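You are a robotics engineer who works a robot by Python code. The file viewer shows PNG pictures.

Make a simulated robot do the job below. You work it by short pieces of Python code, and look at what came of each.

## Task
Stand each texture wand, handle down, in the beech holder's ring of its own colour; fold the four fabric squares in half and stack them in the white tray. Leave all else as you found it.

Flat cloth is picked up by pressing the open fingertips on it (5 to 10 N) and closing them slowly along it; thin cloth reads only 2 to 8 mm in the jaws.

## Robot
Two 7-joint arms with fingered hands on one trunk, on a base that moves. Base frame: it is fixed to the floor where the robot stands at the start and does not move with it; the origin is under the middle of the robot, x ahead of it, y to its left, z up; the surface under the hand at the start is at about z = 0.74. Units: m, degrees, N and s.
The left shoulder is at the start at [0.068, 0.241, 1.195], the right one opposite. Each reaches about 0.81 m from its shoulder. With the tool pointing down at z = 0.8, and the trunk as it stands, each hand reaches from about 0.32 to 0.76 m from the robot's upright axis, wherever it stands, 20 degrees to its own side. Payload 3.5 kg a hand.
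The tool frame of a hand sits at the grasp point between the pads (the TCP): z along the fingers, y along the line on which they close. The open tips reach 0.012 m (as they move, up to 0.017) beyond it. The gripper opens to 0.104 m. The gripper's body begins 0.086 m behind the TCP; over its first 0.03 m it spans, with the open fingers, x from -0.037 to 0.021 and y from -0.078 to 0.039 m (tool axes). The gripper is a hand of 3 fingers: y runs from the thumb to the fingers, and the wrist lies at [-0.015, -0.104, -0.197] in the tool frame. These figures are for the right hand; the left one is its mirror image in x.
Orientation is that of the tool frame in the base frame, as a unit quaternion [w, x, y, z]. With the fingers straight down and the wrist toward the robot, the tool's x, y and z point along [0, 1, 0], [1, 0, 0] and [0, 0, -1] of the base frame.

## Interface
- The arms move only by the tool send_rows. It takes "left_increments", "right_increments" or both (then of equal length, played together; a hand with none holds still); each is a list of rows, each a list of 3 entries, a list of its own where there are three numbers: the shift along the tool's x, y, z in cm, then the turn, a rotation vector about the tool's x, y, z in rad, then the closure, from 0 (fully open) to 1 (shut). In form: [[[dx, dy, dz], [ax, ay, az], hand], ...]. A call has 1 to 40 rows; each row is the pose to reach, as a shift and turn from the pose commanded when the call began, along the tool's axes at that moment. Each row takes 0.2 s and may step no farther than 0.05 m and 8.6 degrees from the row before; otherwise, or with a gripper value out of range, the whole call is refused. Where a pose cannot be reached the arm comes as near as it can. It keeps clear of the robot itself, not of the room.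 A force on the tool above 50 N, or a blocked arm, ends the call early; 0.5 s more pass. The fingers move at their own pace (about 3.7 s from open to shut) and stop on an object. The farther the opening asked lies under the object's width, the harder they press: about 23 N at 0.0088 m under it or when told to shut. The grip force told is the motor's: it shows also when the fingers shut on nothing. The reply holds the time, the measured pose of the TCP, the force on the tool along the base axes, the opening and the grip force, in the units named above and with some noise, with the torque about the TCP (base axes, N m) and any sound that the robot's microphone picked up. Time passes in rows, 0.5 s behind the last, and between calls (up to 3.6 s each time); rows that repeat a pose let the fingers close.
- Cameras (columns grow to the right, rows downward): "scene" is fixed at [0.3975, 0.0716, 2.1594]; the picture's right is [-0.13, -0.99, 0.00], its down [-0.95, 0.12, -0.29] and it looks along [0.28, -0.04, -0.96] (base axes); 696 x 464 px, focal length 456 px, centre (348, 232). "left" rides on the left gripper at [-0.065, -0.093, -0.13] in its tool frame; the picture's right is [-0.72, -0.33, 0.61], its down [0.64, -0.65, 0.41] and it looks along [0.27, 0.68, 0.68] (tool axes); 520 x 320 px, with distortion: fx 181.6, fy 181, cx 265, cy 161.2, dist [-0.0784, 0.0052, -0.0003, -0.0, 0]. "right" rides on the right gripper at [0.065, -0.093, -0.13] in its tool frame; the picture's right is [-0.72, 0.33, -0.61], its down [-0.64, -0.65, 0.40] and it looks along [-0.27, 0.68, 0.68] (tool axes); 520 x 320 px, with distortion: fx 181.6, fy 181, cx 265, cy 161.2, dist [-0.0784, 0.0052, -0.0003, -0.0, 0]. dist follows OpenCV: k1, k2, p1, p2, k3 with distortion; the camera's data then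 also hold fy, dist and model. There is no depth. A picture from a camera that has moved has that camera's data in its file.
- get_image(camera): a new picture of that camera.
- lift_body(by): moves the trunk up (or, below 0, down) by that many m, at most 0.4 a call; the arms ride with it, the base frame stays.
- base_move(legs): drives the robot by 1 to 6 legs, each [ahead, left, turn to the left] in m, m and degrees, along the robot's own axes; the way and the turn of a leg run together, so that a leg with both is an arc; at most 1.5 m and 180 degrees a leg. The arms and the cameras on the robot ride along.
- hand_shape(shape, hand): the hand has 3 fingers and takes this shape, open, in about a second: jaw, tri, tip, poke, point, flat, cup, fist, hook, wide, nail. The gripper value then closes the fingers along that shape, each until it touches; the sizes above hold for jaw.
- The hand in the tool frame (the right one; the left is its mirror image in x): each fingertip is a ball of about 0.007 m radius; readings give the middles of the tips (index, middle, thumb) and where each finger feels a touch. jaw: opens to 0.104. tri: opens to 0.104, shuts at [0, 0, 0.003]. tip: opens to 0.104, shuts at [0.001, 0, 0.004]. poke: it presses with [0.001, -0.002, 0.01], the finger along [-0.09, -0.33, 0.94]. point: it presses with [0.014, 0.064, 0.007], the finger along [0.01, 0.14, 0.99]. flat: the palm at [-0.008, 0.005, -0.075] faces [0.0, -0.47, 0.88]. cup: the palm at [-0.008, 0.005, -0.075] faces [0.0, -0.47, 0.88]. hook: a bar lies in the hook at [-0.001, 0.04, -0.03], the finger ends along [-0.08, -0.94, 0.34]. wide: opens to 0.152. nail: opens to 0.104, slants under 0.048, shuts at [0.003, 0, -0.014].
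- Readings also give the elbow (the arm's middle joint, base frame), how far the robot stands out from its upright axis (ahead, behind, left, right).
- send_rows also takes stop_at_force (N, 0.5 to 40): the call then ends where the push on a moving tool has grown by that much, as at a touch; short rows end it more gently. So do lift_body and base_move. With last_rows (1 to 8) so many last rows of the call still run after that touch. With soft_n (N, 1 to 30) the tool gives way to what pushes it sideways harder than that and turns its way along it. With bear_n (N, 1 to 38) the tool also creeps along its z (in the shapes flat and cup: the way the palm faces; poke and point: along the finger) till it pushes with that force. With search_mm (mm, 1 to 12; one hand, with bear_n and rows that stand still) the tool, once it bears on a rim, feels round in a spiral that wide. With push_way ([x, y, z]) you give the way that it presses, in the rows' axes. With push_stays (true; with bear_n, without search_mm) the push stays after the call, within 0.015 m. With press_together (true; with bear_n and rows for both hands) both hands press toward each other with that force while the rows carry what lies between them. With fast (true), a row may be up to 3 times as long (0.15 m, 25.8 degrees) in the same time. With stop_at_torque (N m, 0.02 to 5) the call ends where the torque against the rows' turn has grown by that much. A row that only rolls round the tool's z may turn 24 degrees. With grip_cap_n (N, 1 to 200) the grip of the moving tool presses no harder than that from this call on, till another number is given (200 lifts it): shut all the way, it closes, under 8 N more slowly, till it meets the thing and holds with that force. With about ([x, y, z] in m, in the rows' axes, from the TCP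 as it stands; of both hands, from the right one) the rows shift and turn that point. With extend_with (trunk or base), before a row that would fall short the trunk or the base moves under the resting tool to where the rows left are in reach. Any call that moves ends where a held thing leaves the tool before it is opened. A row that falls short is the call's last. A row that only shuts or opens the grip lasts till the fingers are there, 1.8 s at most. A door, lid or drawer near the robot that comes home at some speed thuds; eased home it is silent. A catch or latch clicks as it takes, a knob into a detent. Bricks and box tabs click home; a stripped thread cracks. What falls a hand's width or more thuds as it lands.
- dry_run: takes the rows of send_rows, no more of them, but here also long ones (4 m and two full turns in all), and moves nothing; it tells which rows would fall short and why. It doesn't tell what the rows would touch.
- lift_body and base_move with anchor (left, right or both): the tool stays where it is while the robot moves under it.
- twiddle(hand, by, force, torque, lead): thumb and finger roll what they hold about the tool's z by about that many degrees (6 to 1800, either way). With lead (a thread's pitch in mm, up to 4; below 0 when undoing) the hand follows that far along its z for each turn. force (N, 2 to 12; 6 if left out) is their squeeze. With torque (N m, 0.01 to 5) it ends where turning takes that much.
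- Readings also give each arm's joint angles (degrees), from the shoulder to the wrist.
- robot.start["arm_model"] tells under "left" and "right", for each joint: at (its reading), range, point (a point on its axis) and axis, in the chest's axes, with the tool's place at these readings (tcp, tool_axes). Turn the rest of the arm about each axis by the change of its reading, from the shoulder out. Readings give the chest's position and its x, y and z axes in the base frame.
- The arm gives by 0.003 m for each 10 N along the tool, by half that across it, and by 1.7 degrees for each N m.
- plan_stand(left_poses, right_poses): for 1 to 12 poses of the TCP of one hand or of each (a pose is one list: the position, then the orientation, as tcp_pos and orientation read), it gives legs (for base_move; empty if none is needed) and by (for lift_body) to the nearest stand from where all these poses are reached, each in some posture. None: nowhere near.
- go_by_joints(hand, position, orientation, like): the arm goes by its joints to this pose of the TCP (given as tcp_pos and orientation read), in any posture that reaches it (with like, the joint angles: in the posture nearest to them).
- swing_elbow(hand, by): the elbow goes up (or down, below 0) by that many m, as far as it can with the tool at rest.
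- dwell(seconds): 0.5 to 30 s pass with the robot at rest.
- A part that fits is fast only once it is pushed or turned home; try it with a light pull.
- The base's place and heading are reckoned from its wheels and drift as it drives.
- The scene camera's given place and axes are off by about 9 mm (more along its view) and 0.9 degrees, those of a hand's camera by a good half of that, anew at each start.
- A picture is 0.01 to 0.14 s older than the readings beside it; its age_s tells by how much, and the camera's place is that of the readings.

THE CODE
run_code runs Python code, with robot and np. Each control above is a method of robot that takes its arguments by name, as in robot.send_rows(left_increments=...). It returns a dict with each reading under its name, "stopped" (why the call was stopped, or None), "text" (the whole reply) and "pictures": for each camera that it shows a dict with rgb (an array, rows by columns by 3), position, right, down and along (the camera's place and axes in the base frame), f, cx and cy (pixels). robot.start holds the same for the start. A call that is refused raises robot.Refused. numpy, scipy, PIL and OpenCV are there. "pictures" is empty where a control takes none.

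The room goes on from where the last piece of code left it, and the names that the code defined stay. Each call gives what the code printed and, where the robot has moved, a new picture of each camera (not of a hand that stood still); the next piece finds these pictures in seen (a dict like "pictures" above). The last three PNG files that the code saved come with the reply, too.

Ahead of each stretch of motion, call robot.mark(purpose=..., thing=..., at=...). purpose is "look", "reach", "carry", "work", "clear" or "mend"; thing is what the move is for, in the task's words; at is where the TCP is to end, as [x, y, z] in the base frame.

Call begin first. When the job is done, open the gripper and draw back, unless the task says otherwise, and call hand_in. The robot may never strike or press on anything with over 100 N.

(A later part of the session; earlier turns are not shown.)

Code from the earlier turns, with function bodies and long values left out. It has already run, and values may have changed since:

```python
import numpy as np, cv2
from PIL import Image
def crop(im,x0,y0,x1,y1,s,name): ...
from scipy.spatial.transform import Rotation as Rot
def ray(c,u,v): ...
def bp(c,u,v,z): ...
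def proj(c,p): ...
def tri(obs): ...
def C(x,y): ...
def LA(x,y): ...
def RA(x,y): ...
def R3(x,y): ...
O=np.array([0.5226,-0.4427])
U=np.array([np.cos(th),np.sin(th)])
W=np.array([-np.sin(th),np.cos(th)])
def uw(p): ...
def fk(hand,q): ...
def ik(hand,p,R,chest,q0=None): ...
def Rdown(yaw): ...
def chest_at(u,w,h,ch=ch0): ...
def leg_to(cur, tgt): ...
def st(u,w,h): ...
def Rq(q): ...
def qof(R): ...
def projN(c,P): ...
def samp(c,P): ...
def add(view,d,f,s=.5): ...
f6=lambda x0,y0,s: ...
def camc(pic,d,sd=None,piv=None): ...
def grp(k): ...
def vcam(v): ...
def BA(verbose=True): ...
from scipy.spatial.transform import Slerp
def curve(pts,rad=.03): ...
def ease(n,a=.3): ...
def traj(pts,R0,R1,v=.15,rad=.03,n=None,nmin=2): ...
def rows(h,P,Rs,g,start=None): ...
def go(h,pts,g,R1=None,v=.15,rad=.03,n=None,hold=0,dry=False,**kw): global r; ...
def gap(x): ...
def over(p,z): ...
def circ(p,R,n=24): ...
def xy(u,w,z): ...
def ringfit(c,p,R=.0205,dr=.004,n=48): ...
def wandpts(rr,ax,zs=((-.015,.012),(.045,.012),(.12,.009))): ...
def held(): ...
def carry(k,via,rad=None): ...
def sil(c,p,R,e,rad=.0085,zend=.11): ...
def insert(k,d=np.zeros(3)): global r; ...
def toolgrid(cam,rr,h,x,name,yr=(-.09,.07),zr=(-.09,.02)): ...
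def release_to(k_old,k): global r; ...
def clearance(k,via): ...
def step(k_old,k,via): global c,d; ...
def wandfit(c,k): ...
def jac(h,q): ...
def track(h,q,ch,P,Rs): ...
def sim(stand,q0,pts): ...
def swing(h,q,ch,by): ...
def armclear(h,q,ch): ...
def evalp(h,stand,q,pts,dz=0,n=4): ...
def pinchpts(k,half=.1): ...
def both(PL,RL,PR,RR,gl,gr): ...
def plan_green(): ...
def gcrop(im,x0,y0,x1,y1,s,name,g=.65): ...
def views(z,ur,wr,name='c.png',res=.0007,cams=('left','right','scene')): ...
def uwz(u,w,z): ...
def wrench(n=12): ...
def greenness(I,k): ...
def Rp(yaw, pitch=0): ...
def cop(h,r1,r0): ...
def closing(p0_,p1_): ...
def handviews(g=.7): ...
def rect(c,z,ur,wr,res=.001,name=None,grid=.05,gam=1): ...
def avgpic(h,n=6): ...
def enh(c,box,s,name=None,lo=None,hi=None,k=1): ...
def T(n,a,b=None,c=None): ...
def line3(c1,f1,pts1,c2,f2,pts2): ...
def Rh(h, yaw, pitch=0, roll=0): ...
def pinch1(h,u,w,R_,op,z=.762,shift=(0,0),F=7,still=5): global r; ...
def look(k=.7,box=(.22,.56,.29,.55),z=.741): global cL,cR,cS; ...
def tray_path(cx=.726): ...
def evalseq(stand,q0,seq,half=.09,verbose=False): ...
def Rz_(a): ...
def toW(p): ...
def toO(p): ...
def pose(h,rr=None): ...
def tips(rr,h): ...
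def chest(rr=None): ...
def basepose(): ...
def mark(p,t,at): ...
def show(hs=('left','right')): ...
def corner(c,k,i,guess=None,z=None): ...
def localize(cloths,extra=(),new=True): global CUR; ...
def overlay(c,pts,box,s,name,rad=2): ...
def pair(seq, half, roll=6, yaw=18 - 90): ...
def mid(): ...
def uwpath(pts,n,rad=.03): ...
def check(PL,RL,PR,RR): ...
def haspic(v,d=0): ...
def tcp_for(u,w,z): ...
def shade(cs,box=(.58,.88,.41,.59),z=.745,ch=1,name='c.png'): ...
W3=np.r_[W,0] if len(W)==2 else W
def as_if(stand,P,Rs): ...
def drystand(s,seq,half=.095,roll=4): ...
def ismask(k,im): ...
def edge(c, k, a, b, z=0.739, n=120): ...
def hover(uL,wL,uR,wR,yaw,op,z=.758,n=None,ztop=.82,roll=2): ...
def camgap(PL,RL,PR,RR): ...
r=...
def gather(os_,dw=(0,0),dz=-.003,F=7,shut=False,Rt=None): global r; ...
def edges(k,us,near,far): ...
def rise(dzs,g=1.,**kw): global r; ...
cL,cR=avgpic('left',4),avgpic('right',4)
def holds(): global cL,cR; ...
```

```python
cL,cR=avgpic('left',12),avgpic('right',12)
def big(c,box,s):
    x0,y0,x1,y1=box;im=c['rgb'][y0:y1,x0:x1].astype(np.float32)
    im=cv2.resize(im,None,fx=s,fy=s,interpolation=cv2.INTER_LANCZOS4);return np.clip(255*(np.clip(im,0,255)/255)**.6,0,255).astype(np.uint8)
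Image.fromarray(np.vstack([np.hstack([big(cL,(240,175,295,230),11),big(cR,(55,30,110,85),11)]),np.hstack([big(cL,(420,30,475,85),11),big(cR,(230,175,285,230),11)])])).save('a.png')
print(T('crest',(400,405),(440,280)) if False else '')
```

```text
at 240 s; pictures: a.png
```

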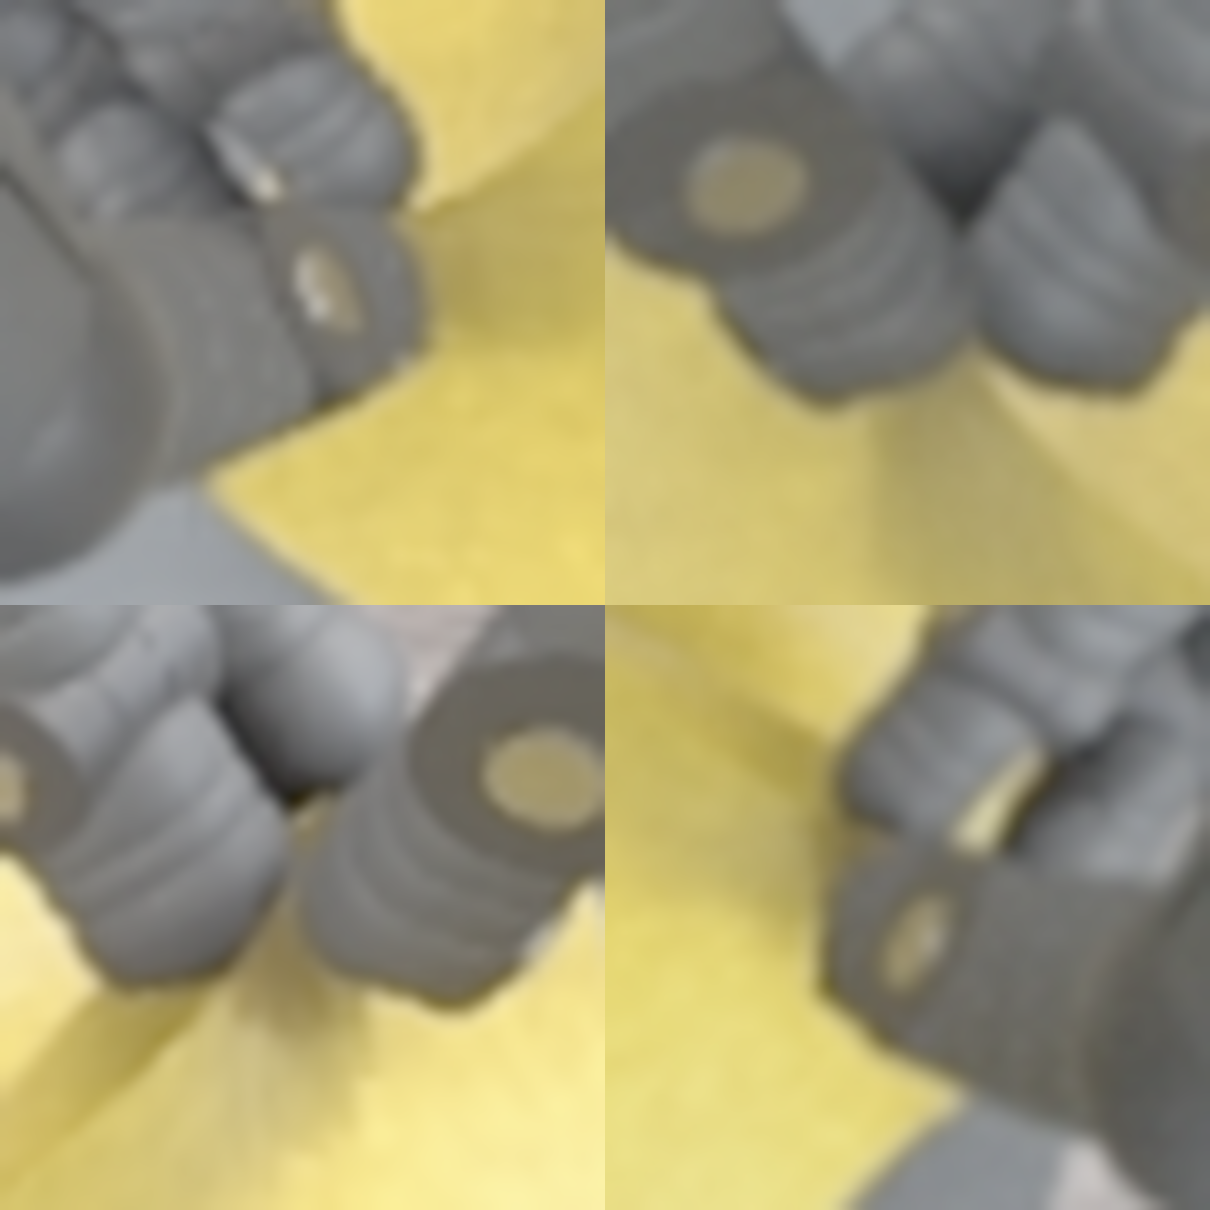

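```python
mark('mend','yellow fabric square',xy(.235,.426,.754))
a={}
for h,dw in (('left',-.004),('right',0)):
    p0,R0=pose(h);dz=.756-p0[2];f=[0,0,.02,.1,.3,.55,.8,.95,1]
    a[h+'_increments']=rows(h,[p0+W3*dw*x+[0,0,dz*x+1e-5*i] for i,x in enumerate(f)],[Rh(h,-74,-.5,0)]*len(f),[gap(x) for x in (.016,.021,.026,.031,.036,.036,.036,.036,.036)])
r=robot.send_rows(**a);print(r['stopped'])
for h in ('left','right'): print(h,r[h+'_contact_force'],r[h+'_finger_gap'],round(pose(h)[0][2],4),[np.round(np.r_[uw(t),t[2]],4).tolist() for t in tips(r,h)])
look(box=(-.02,.29,.28,.59),z=.739)
edges('yellow',(.23,.21,.14,.075,.04),(.495,.58),(.37,.29))
```

```text
None
left [0.7, -0.6, 0.0] 0.0347 0.7563 [[0.2278, 0.4028, 0.7526], [0.2441, 0.4027, 0.7527], [0.2356, 0.4531, 0.7534]]
right [0.3, 0.2, 0.4] 0.0341 0.7556 [[0.0456, 0.414, 0.7523], [0.029, 0.4143, 0.7518], [0.0411, 0.4651, 0.7518]]
L near [None, None, None, None, None] far [0.3142, 0.3223, 0.329, 0.3377, 0.3404]
R near [None, None, None, None, None] far [0.3162, 0.3203, 0.3276, 0.3364, 0.3391]
S near [0.505, 0.515, 0.5357, 0.5179, 0.5221] far [0.3162, 0.3203, 0.327, 0.3357, 0.3391]
at 243 s; pictures: scene, right, left, a.png, b.png, c.png
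```

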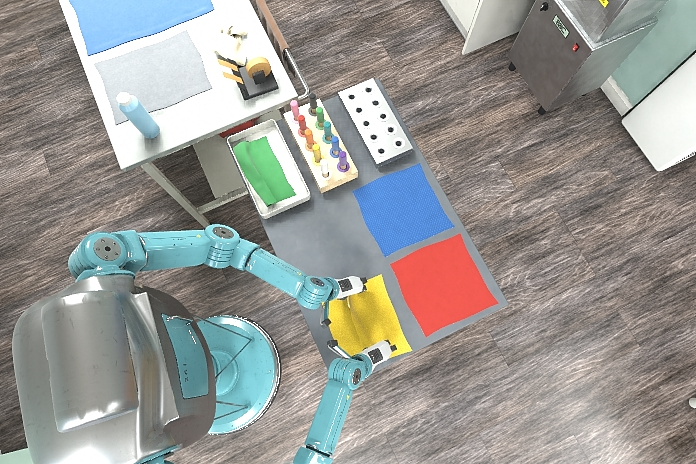

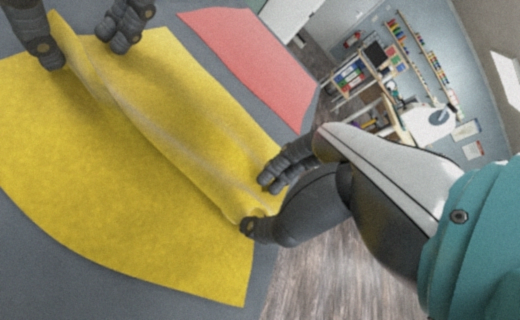

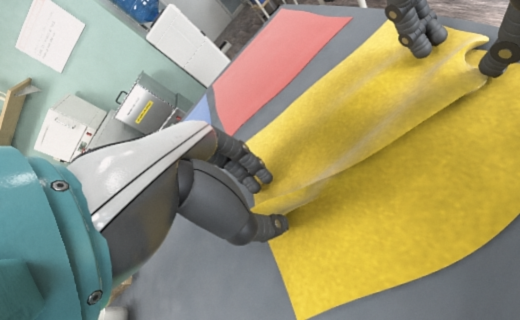

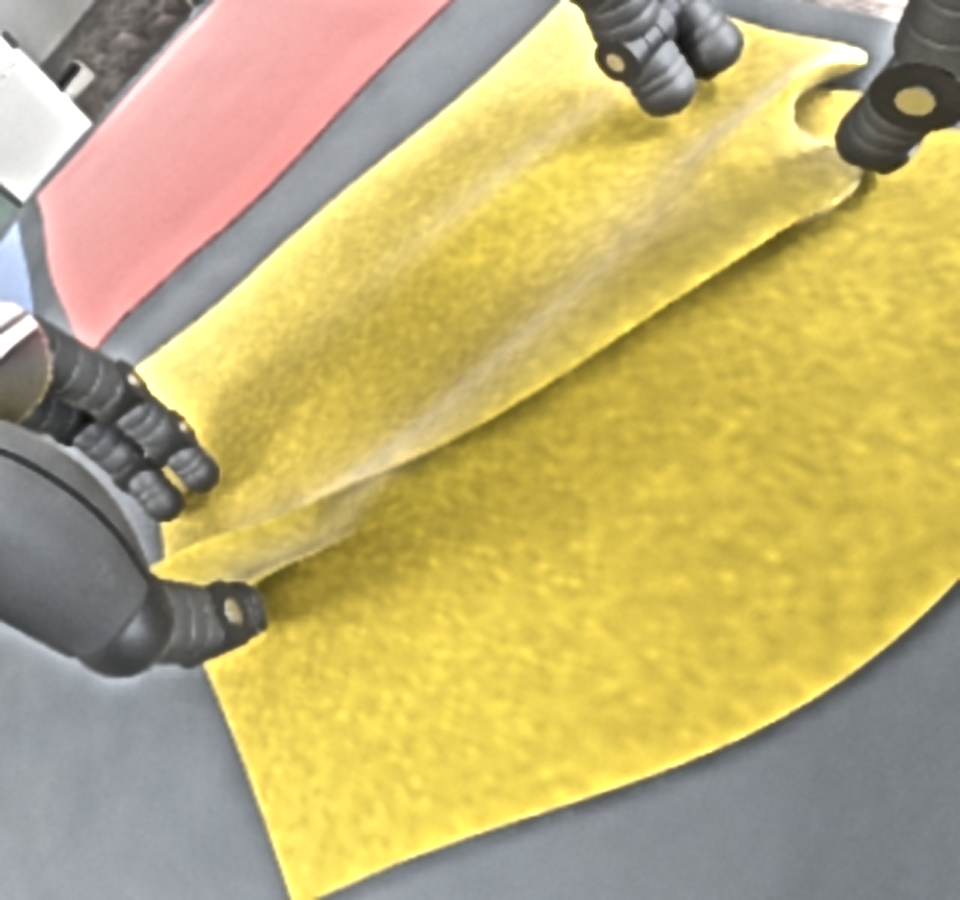

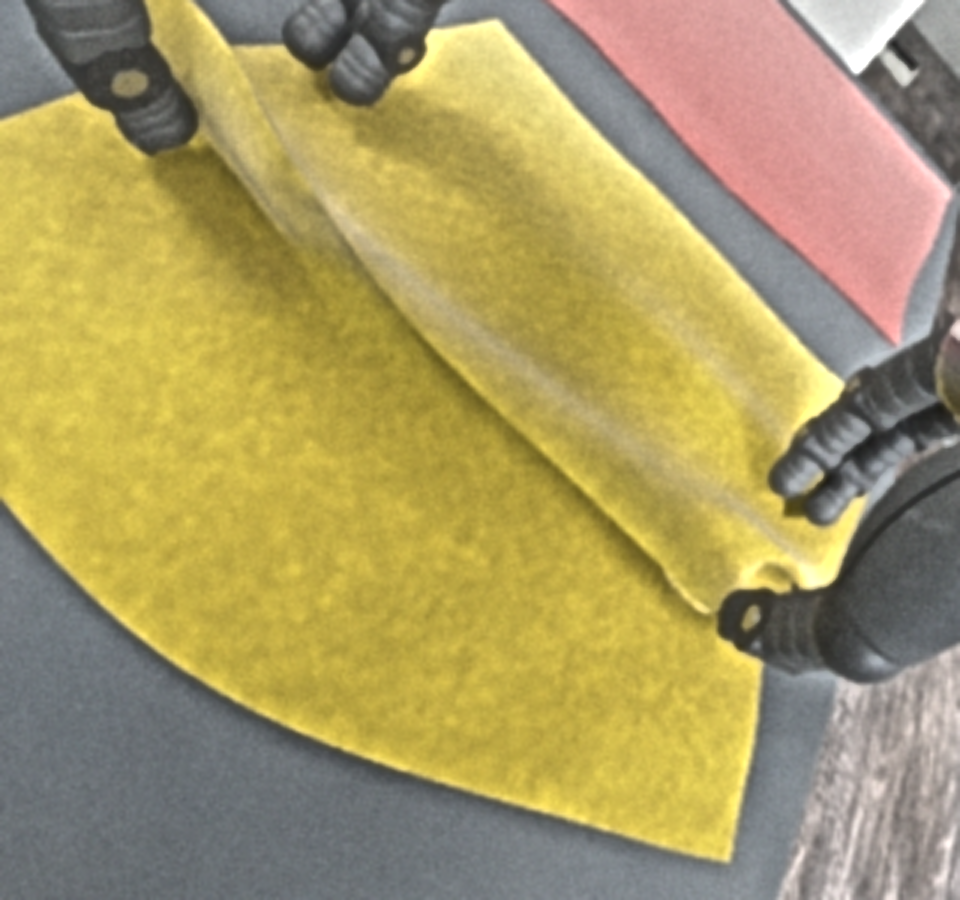

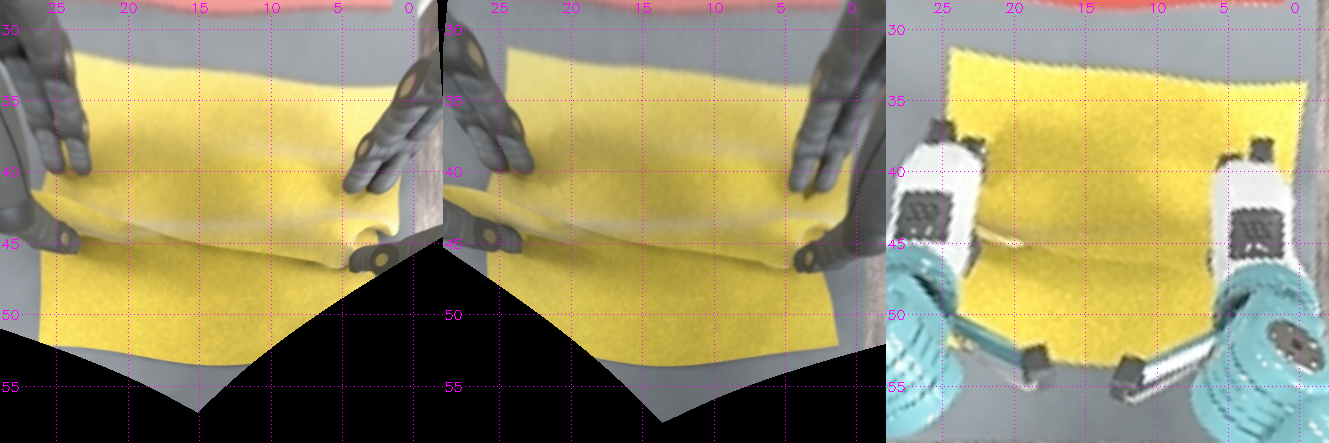

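```python
cL,cR=avgpic('left',12),avgpic('right',12)
enh(cL,(420,20,520,110),11,'a.png',k=.8);enh(cR,(205,170,305,260),11,'b.png',k=.8)
print(r['right_fingertips'])
```

```text
[[0.0055, 0.0247, 0.0034], [-0.0111, 0.025, 0.004], [-0.0006, -0.0262, 0.0036]]
at 243 s; pictures: a.png, b.png
```

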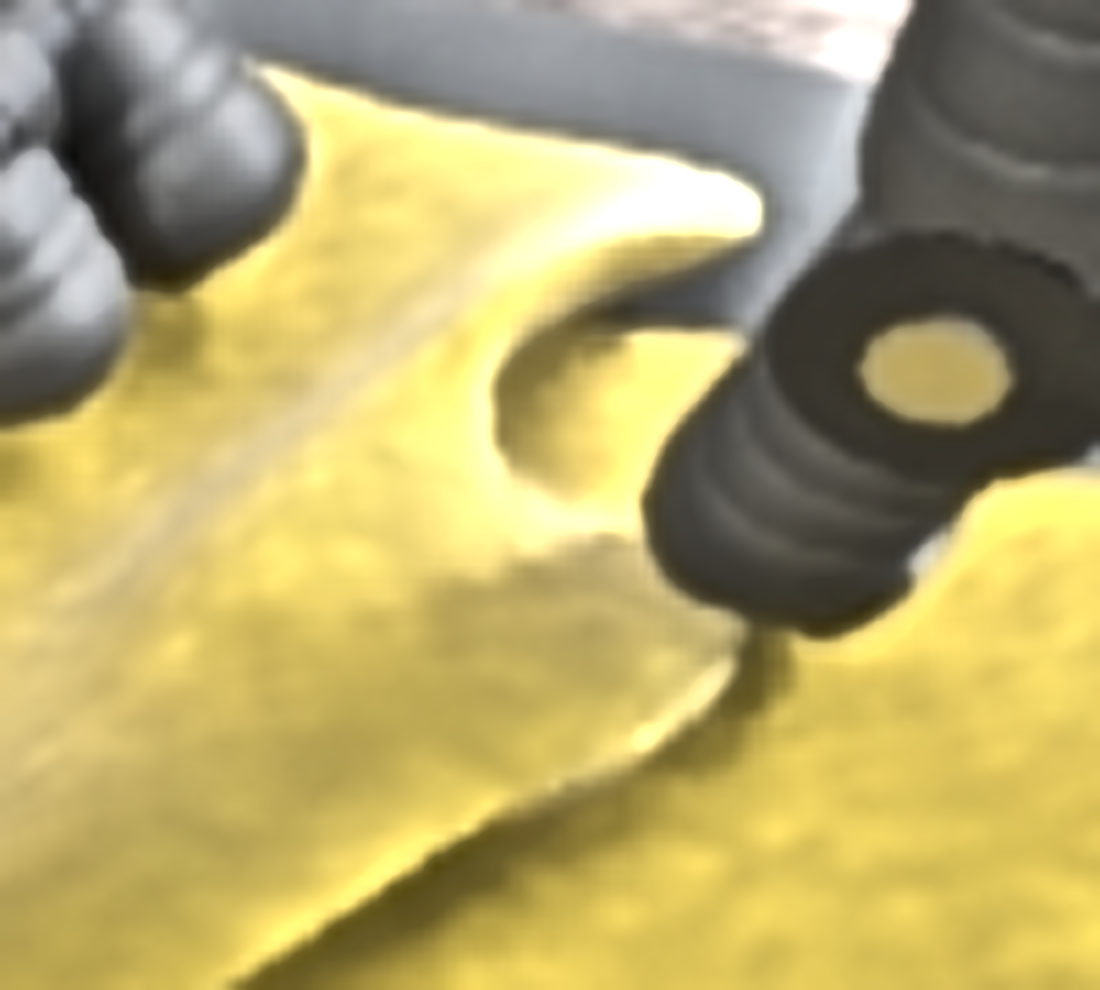

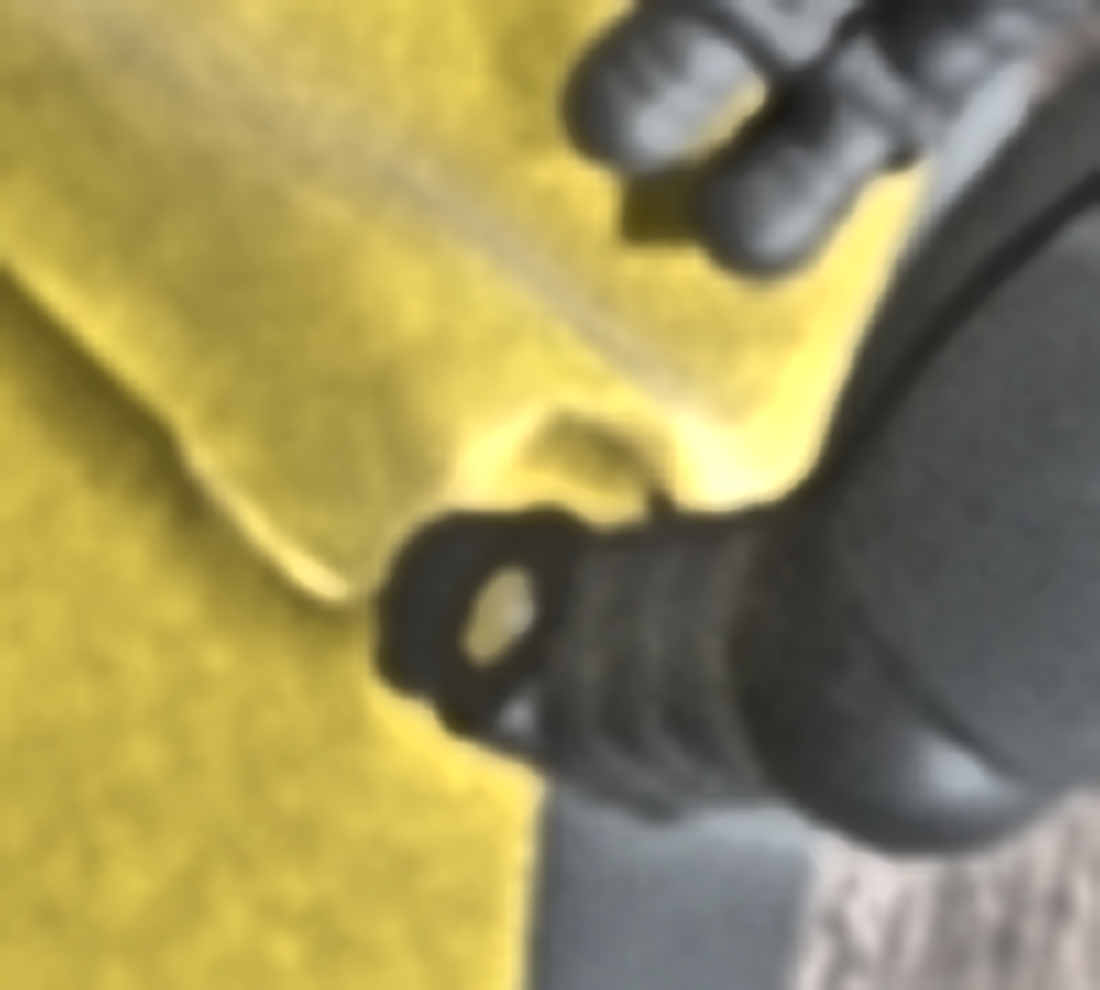

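```python
pL,RL_=pose('left');pR,RR_=pose('right')
osL=[.030,.025,.020,.015,.010,.005,0,0,0,0,0,0]
fL=np.clip(np.arange(1,13)/6,0,1);zl=[-.0015]*8+[.001,.007,.014,.018]
PL=[pL-W3*.004*f+[0,0,z] for f,z in zip(fL,zl)]
U3=np.r_[U,0] if len(U)==2 else U
fR=[0,0,.1,.3,.55,.8,.95,1,1,1,1,1];zr=[.002,.006,.009,.010,.010,.009,.008,.008,.008,.008,.008,.008]
PR=[pR+W3*.005*min(1,(i+1)/3)-U3*.014*f+[0,0,z] for i,(f,z) in enumerate(zip(fR,zr))]
r=robot.send_rows(**both(PL,[RL_]*12,PR,[RR_]*12,[gap(o) for o in osL],[gap(o) for o in [.04,.044]+[.046]*10]),grip_cap_n=10);print(r['stopped'])
def state():
    for h in ('left','right'): print(h,r[h+'_contact_force'],r[h+'_finger_gap'],r[h+'_gripper_force'],round(pose(h)[0][2],4),[np.round(np.r_[uw(t),t[2]],4).tolist() for t in tips(r,h)])
state()
look(box=(-.02,.29,.28,.59),z=.739)
edges('yellow',(.23,.21,.14,.075,.04),(.495,.58),(.37,.29))
```

```text
None
left [0.3, -0.5, 0.3] 0.0 10.4 0.7739 [[0.2264, 0.419, 0.7687], [0.2457, 0.4182, 0.7692], [0.2336, 0.4329, 0.77]]
right [0.6, 0.3, 0.3] 0.0438 0.0 0.7638 [[0.0313, 0.4139, 0.7607], [0.0149, 0.4148, 0.7589], [0.0278, 0.4755, 0.7606]]
L near [None, None, None, None, None] far [0.3209, 0.3243, 0.3303, 0.3384, 0.3404]
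R near [None, None, None, None, None] far [0.3189, 0.3229, 0.329, 0.3371, 0.3397]
S near [0.5043, 0.5107, 0.5279, 0.5271, 0.5229] far [0.3189, 0.3229, 0.3283, 0.3357, 0.3391]
at 246 s; pictures: scene, right, left, a.png, b.png, c.png
```

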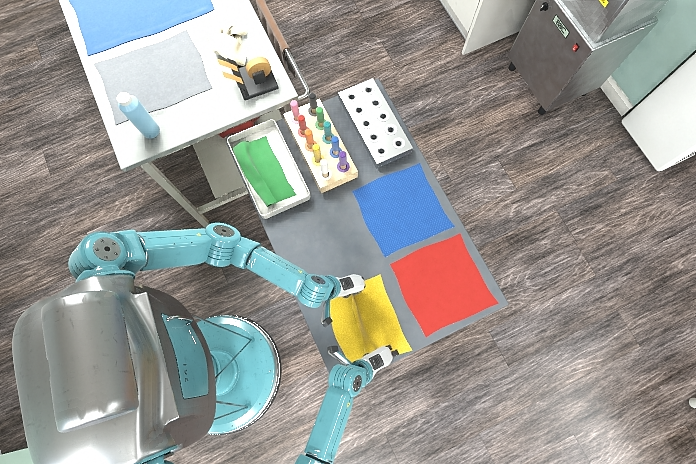

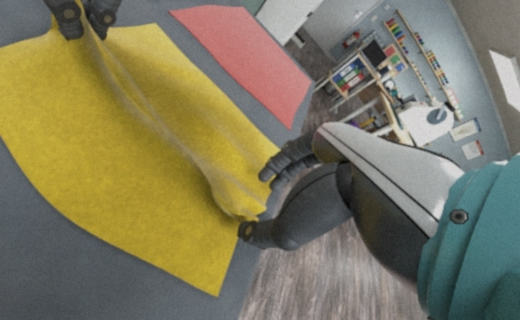

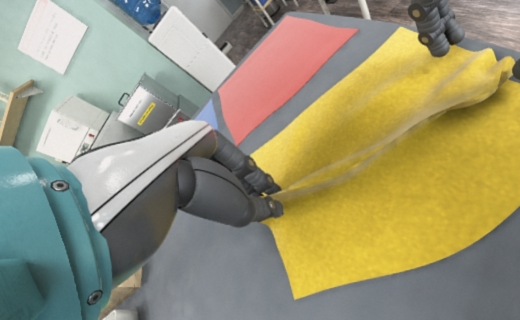

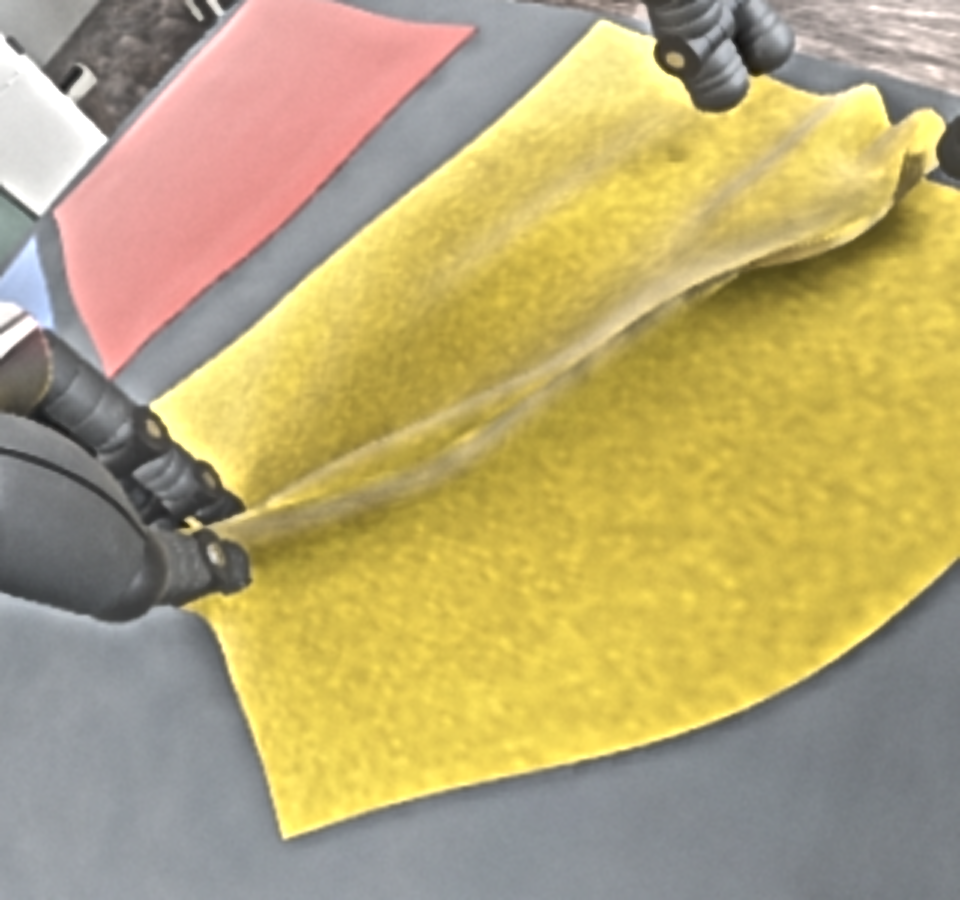

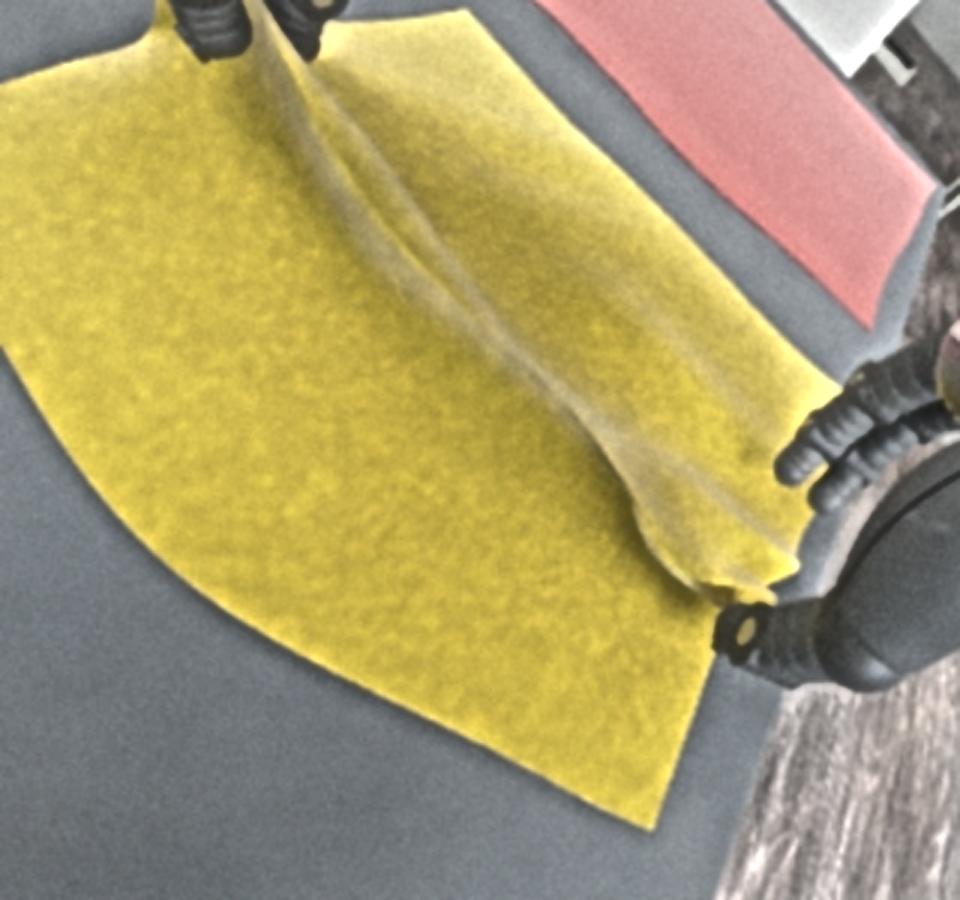

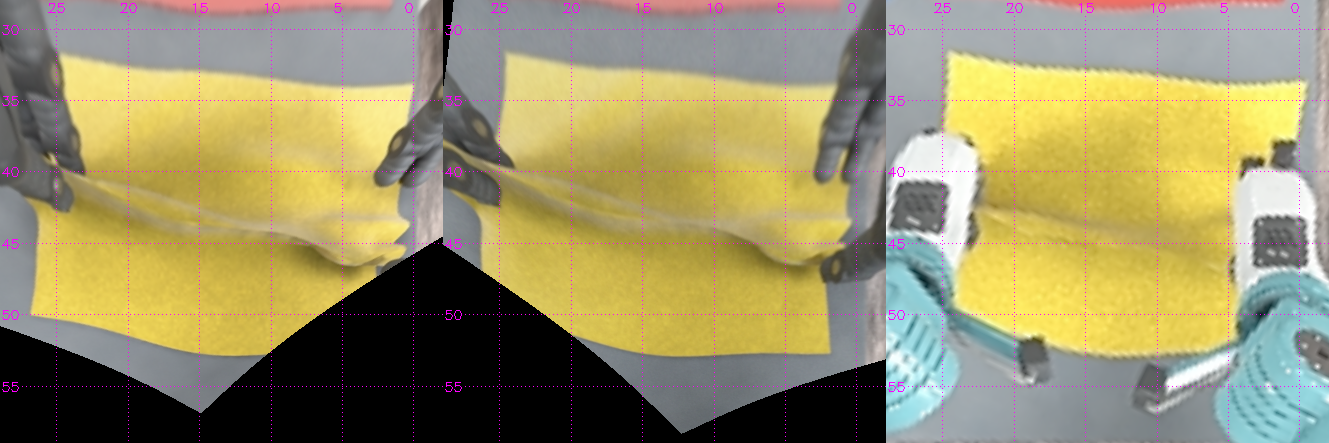

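```python
T('b1',(874,90),(797,570));T('b2',(930,114),(772,594));T('bulge',(860,232),(690,588));T('crest',(740,272),(636,510));T('crest2',(600,335),(570,405))
cL,cR=avgpic('left',12),avgpic('right',12)
enh(cL,(420,30,520,120),10,'a.png',k=.8);enh(cR,(185,150,285,240),10,'b.png',k=.8)
Image.fromarray(big(avgpic('right',8),(20,0,160,90),7)).save('c.png')
```

```text
b1 [0.007 0.439] 0.742 [[-0.5, -0.9], [-0.6, 0.5]]
b2 [0.018 0.458] 0.751 [[-0.9, -1.5], [-1.0, 0.8]]
bulge [0.032 0.456] 0.718 [[-0.6, -0.9], [-0.7, 0.6]]
crest [0.064 0.445] 0.724 [[0.3, 0.5], [0.4, -0.3]]
crest2 [0.103 0.432] 0.728 [[-0.5, -0.8], [-0.7, 0.5]]
at 246 s; pictures: a.png, b.png, c.png
```

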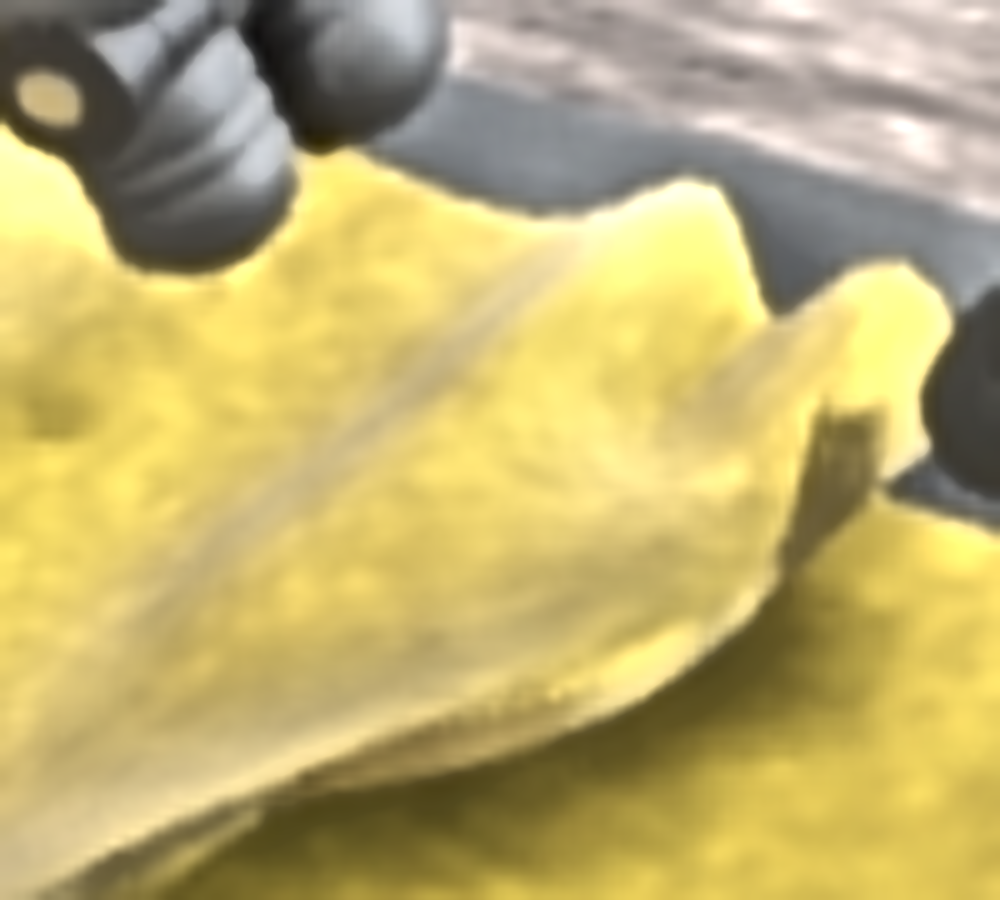

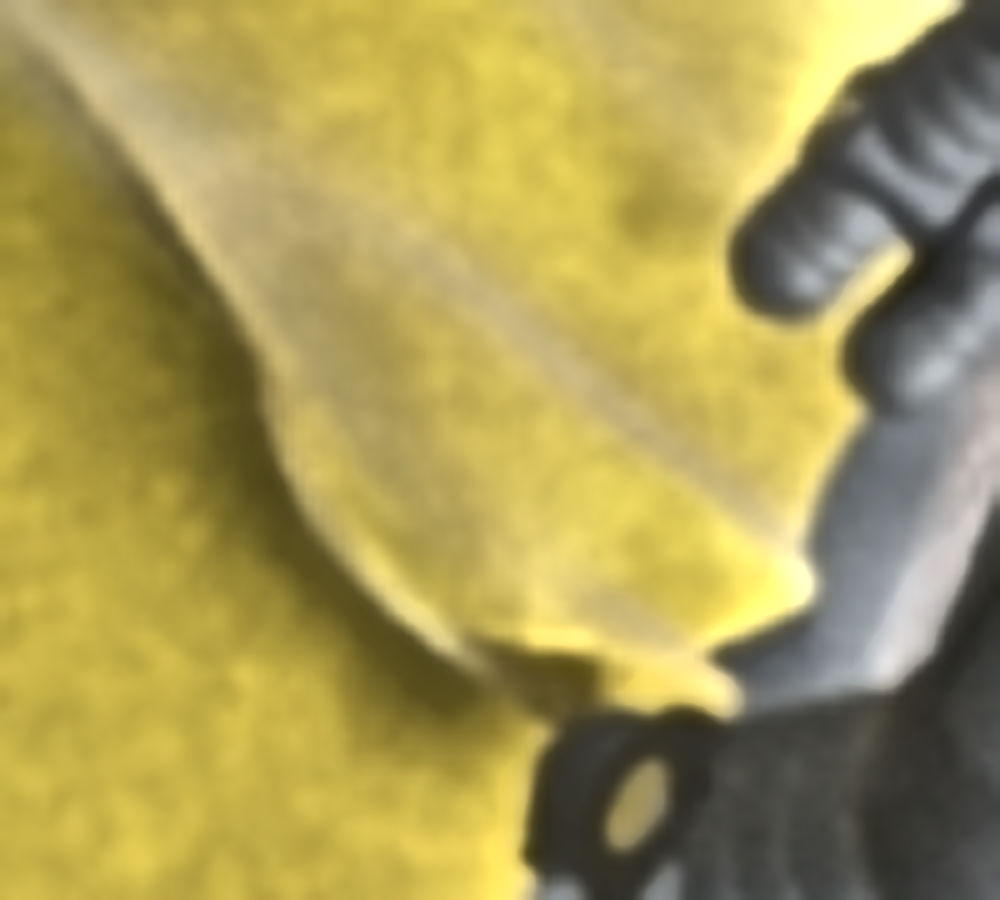

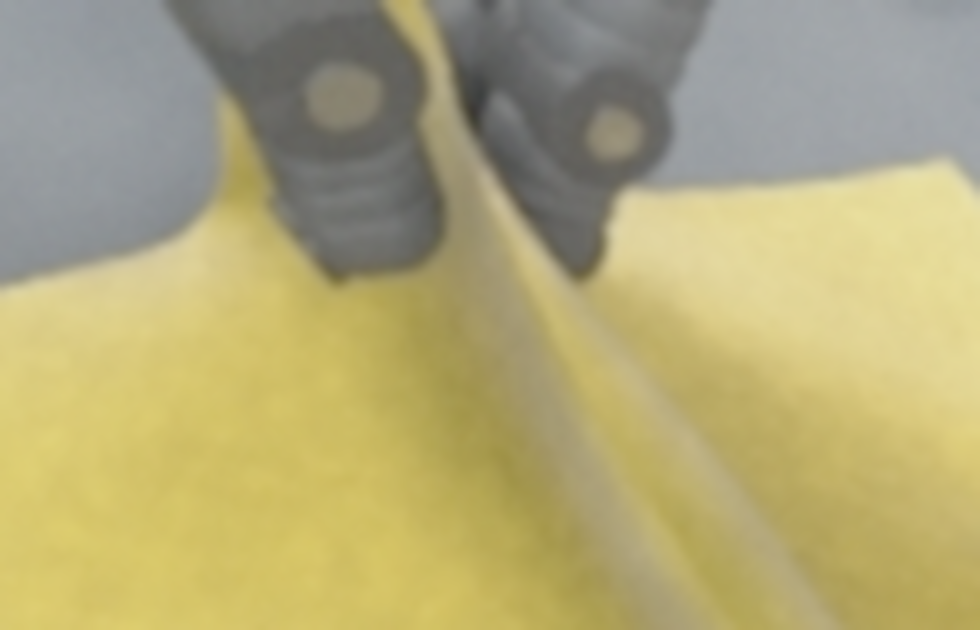

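```python
R1=Rh('right',-74,2.5,0);A=xy(.033,.447,.755)
p0,R0=pose('right');P,Rs=traj([p0,A],R0,R1,n=3)
os_=[.046]*2+list(np.arange(.042,.003,-.005))
P2=[A-W3*.004*(.046-o)/.044+[0,0,-.002-1e-5*i] for i,o in enumerate(os_)]
r=robot.send_rows(right_increments=rows('right',P,Rs,gap(.046)))
r=robot.send_rows(right_increments=rows('right',P2+P2[-1:]*2,[R1]*(len(P2)+2),[gap(o) for o in os_]+[1,1]),bear_n=2.5,grip_cap_n=10)
print(r['stopped']);state()
look(box=(-.02,.29,.28,.59),z=.739)
edges('yellow',(.23,.21,.14,.075,.04),(.495,.58),(.38,.29))
```

```text
None
left [0.1, -0.8, 0.4] 0.0 10.2 0.7747 [[0.2265, 0.4192, 0.7695], [0.2457, 0.4184, 0.77], [0.2337, 0.4331, 0.7709]]
right [-0.2, 1.0, 2.8] 0.0101 10.7 0.7528 [[0.0388, 0.4354, 0.75], [0.0235, 0.4323, 0.7494], [0.0343, 0.4516, 0.7506]]
L near [None, None, None, None, None] far [0.321, 0.3263, 0.3354, 0.3467, 0.3505]
R near [None, None, None, None, None] far [0.3195, 0.3248, 0.3339, 0.3452, 0.3505]
S near [0.5043, 0.51, 0.5221, 0.5171, 0.53] far [0.38, 0.324, 0.3339, 0.3437, 0.349]
at 252 s; pictures: scene, right, a.png, b.png, c.png
```

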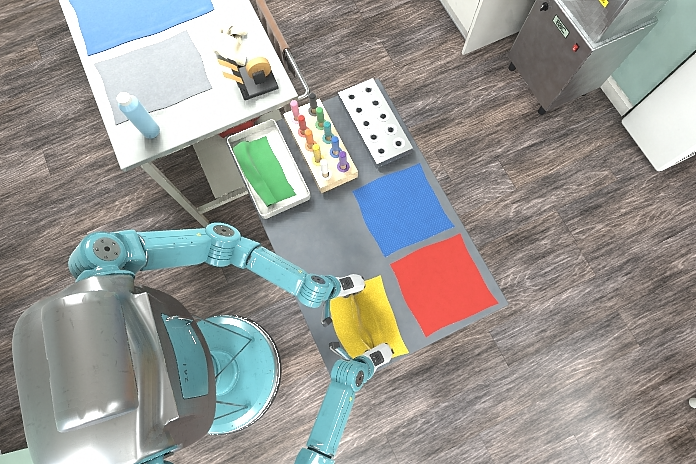

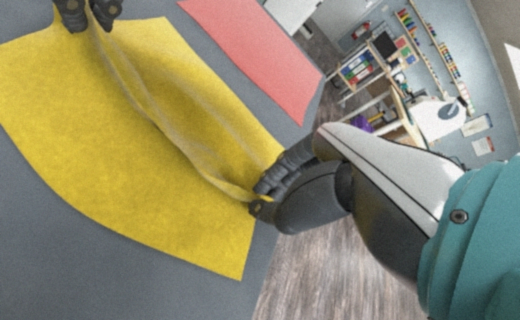

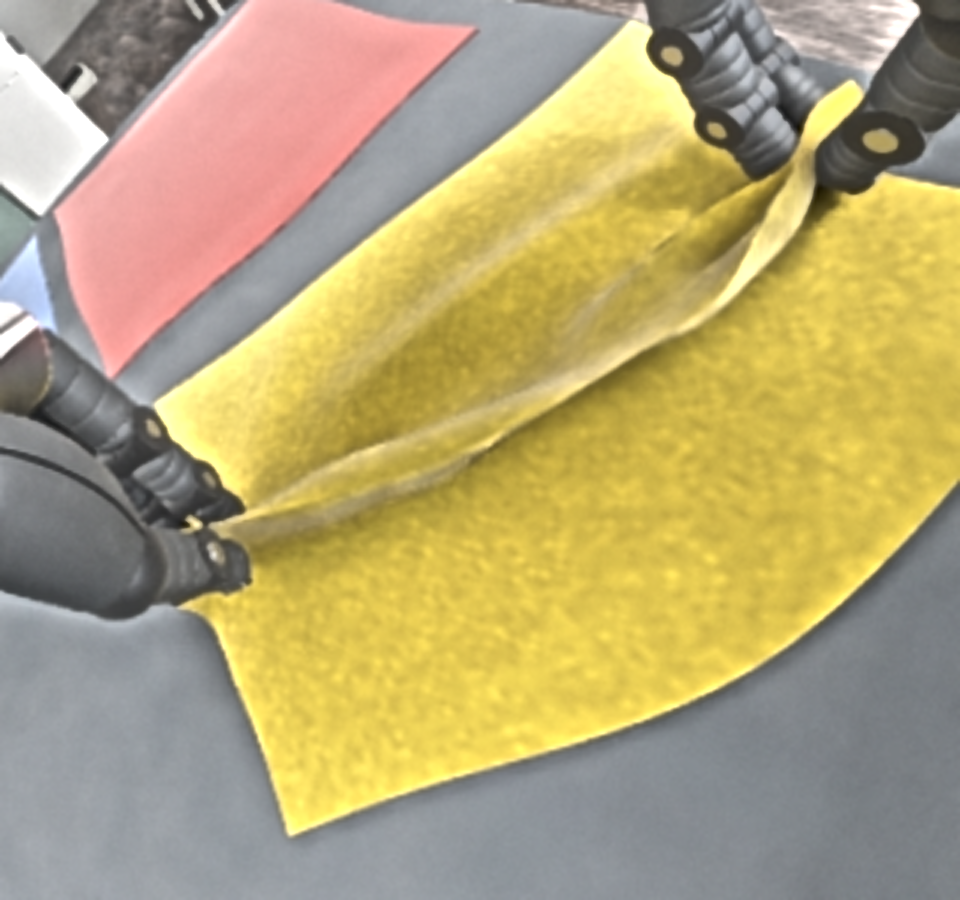

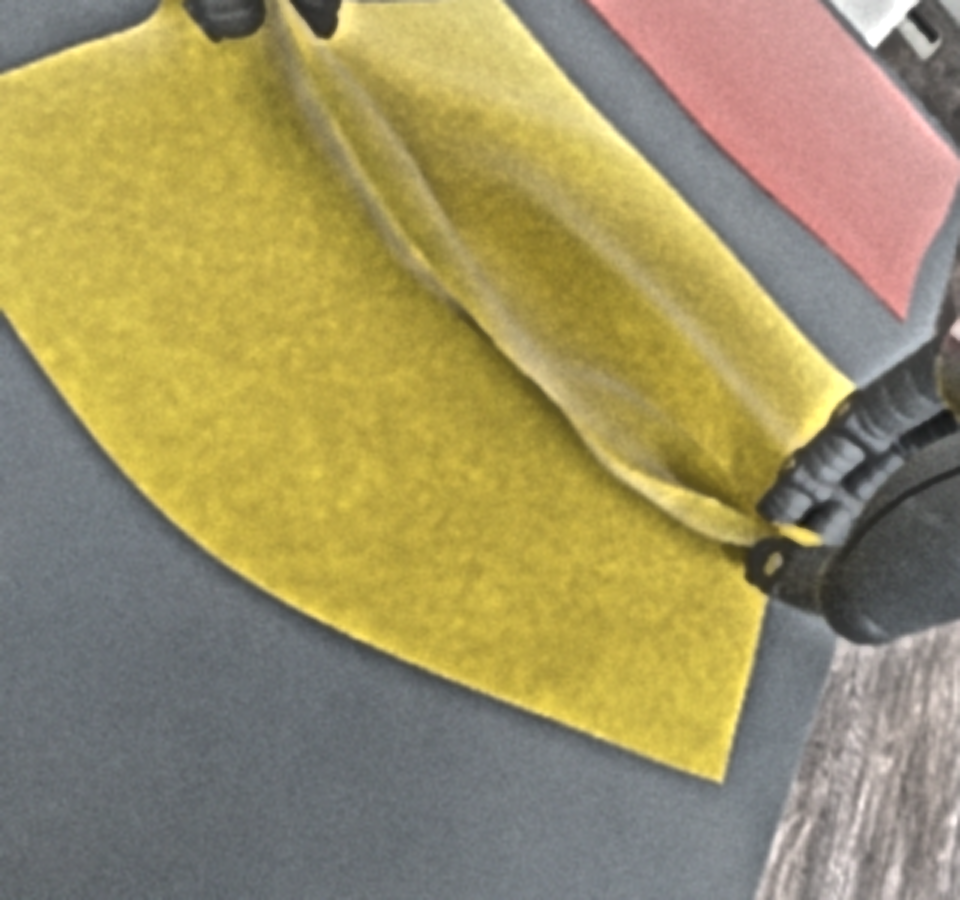

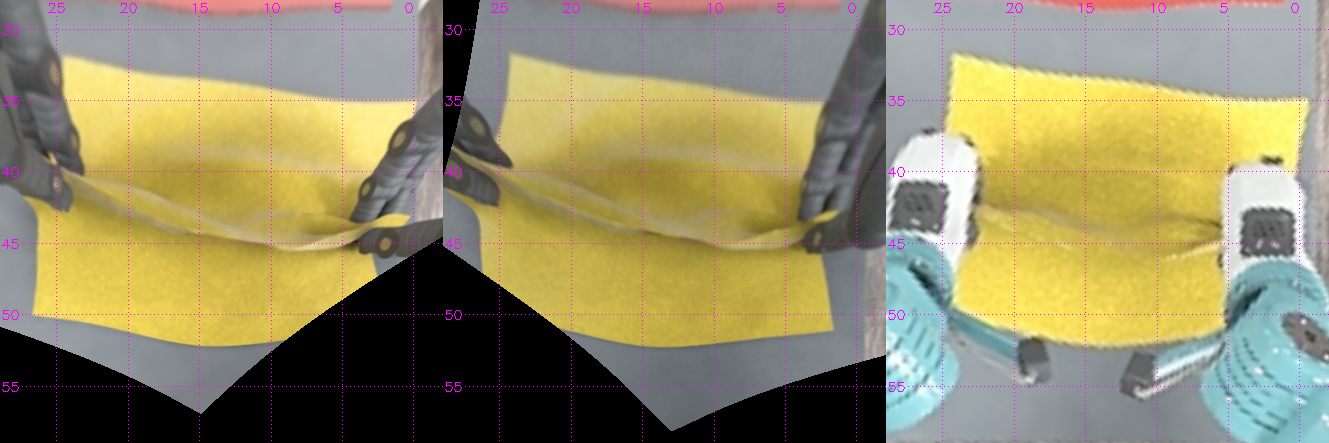

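```python
n=12;f=ease(n);out={}
for h,t in (('left',xy(.236,.434,.895)),('right',xy(.036,.434,.895))):
    p0,R0=pose(h);R1=Rh(h,-72,-3,2)
    out[h]=([p0+(t-p0)*x for x in f],list(Slerp([0,1],Rot.from_matrix([R0,R1]))(np.clip(f,0,1)).as_matrix()))
a=both(*out['left'],*out['right'],1.,1.)
t=robot.dry_run(**a)['text'];print(t[:200])
if 'every row is in reach' in t:
    mark('carry','yellow fabric square',xy(.236,.434,.895))
    r=robot.send_rows(**a);print(r['stopped'],r['left_joint angles'],r['right_joint angles']);state()
    look(box=(-.02,.29,.28,.59),z=.739)
def vrect(c,w,ur,zr,res=.0005):
    us=np.arange(*ur,res)[::-1];zs=np.arange(*zr,res)[::-1];Uu,Zz=np.meshgrid(us,zs)
    P=np.c_[O+Uu.reshape(-1,1)*U+w*W,Zz.reshape(-1)];im=samp(c,P).reshape(*Uu.shape,3);uv=projN(c,P).reshape(*Uu.shape,2);H_,W_=c['rgb'].shape[:2]
    im[(uv[...,0]<0)|(uv[...,0]>W_-1)|(uv[...,1]<0)|(uv[...,1]>H_-1)]=0
    im=np.ascontiguousarray(im.astype(np.uint8))
    for z in np.arange(.7,1,.02):
        j=int(round((zs[0]-z)/res))
        if 0<=j<len(zs): im[j,22::5]=(255,0,255);cv2.putText(im,'%d'%round(z*100),(1,j+5),0,.45,(255,0,255),1)
    for u in np.arange(-1,2,.05):
        j=int(round((us[0]-u)/res))
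        if 0<=j<len(us): im[16::5,j]=(255,0,255);cv2.putText(im,'%d'%round(u*100),(j-9,12),0,.45,(255,0,255),1)
    return im
Image.fromarray(np.hstack([vrect(c_,.436,(-.03,.3),(.73,.94)) for c_ in (cL,cR)])).save('c.png')
```

```text
every row is in reach
left fingertips at the last pose, as now bent (base frame): [[0.613, 0.035, 0.89], [0.631, 0.041, 0.889], [0.615, 0.051, 0.89]]
right fingertips at the last pose, as now bent (ba
None [56.3, 10.6, -55.3, 92.1, 11.5, -90.1, 60.1] [68.7, 37.3, -69.8, 96.7, 37.1, -67.6, 54.8]
left [0.3, -0.8, 0.7] 0.0 10.3 0.8946 [[0.2288, 0.4297, 0.8899], [0.2481, 0.4297, 0.8898], [0.2355, 0.444, 0.8903]]
right [0.5, 0.1, -0.4] 0.0093 10.1 0.8942 [[0.042, 0.4259, 0.8923], [0.0264, 0.4242, 0.8926], [0.0364, 0.4407, 0.892]]
at 256 s; pictures: scene, right, left, a.png, b.png, c.png
```

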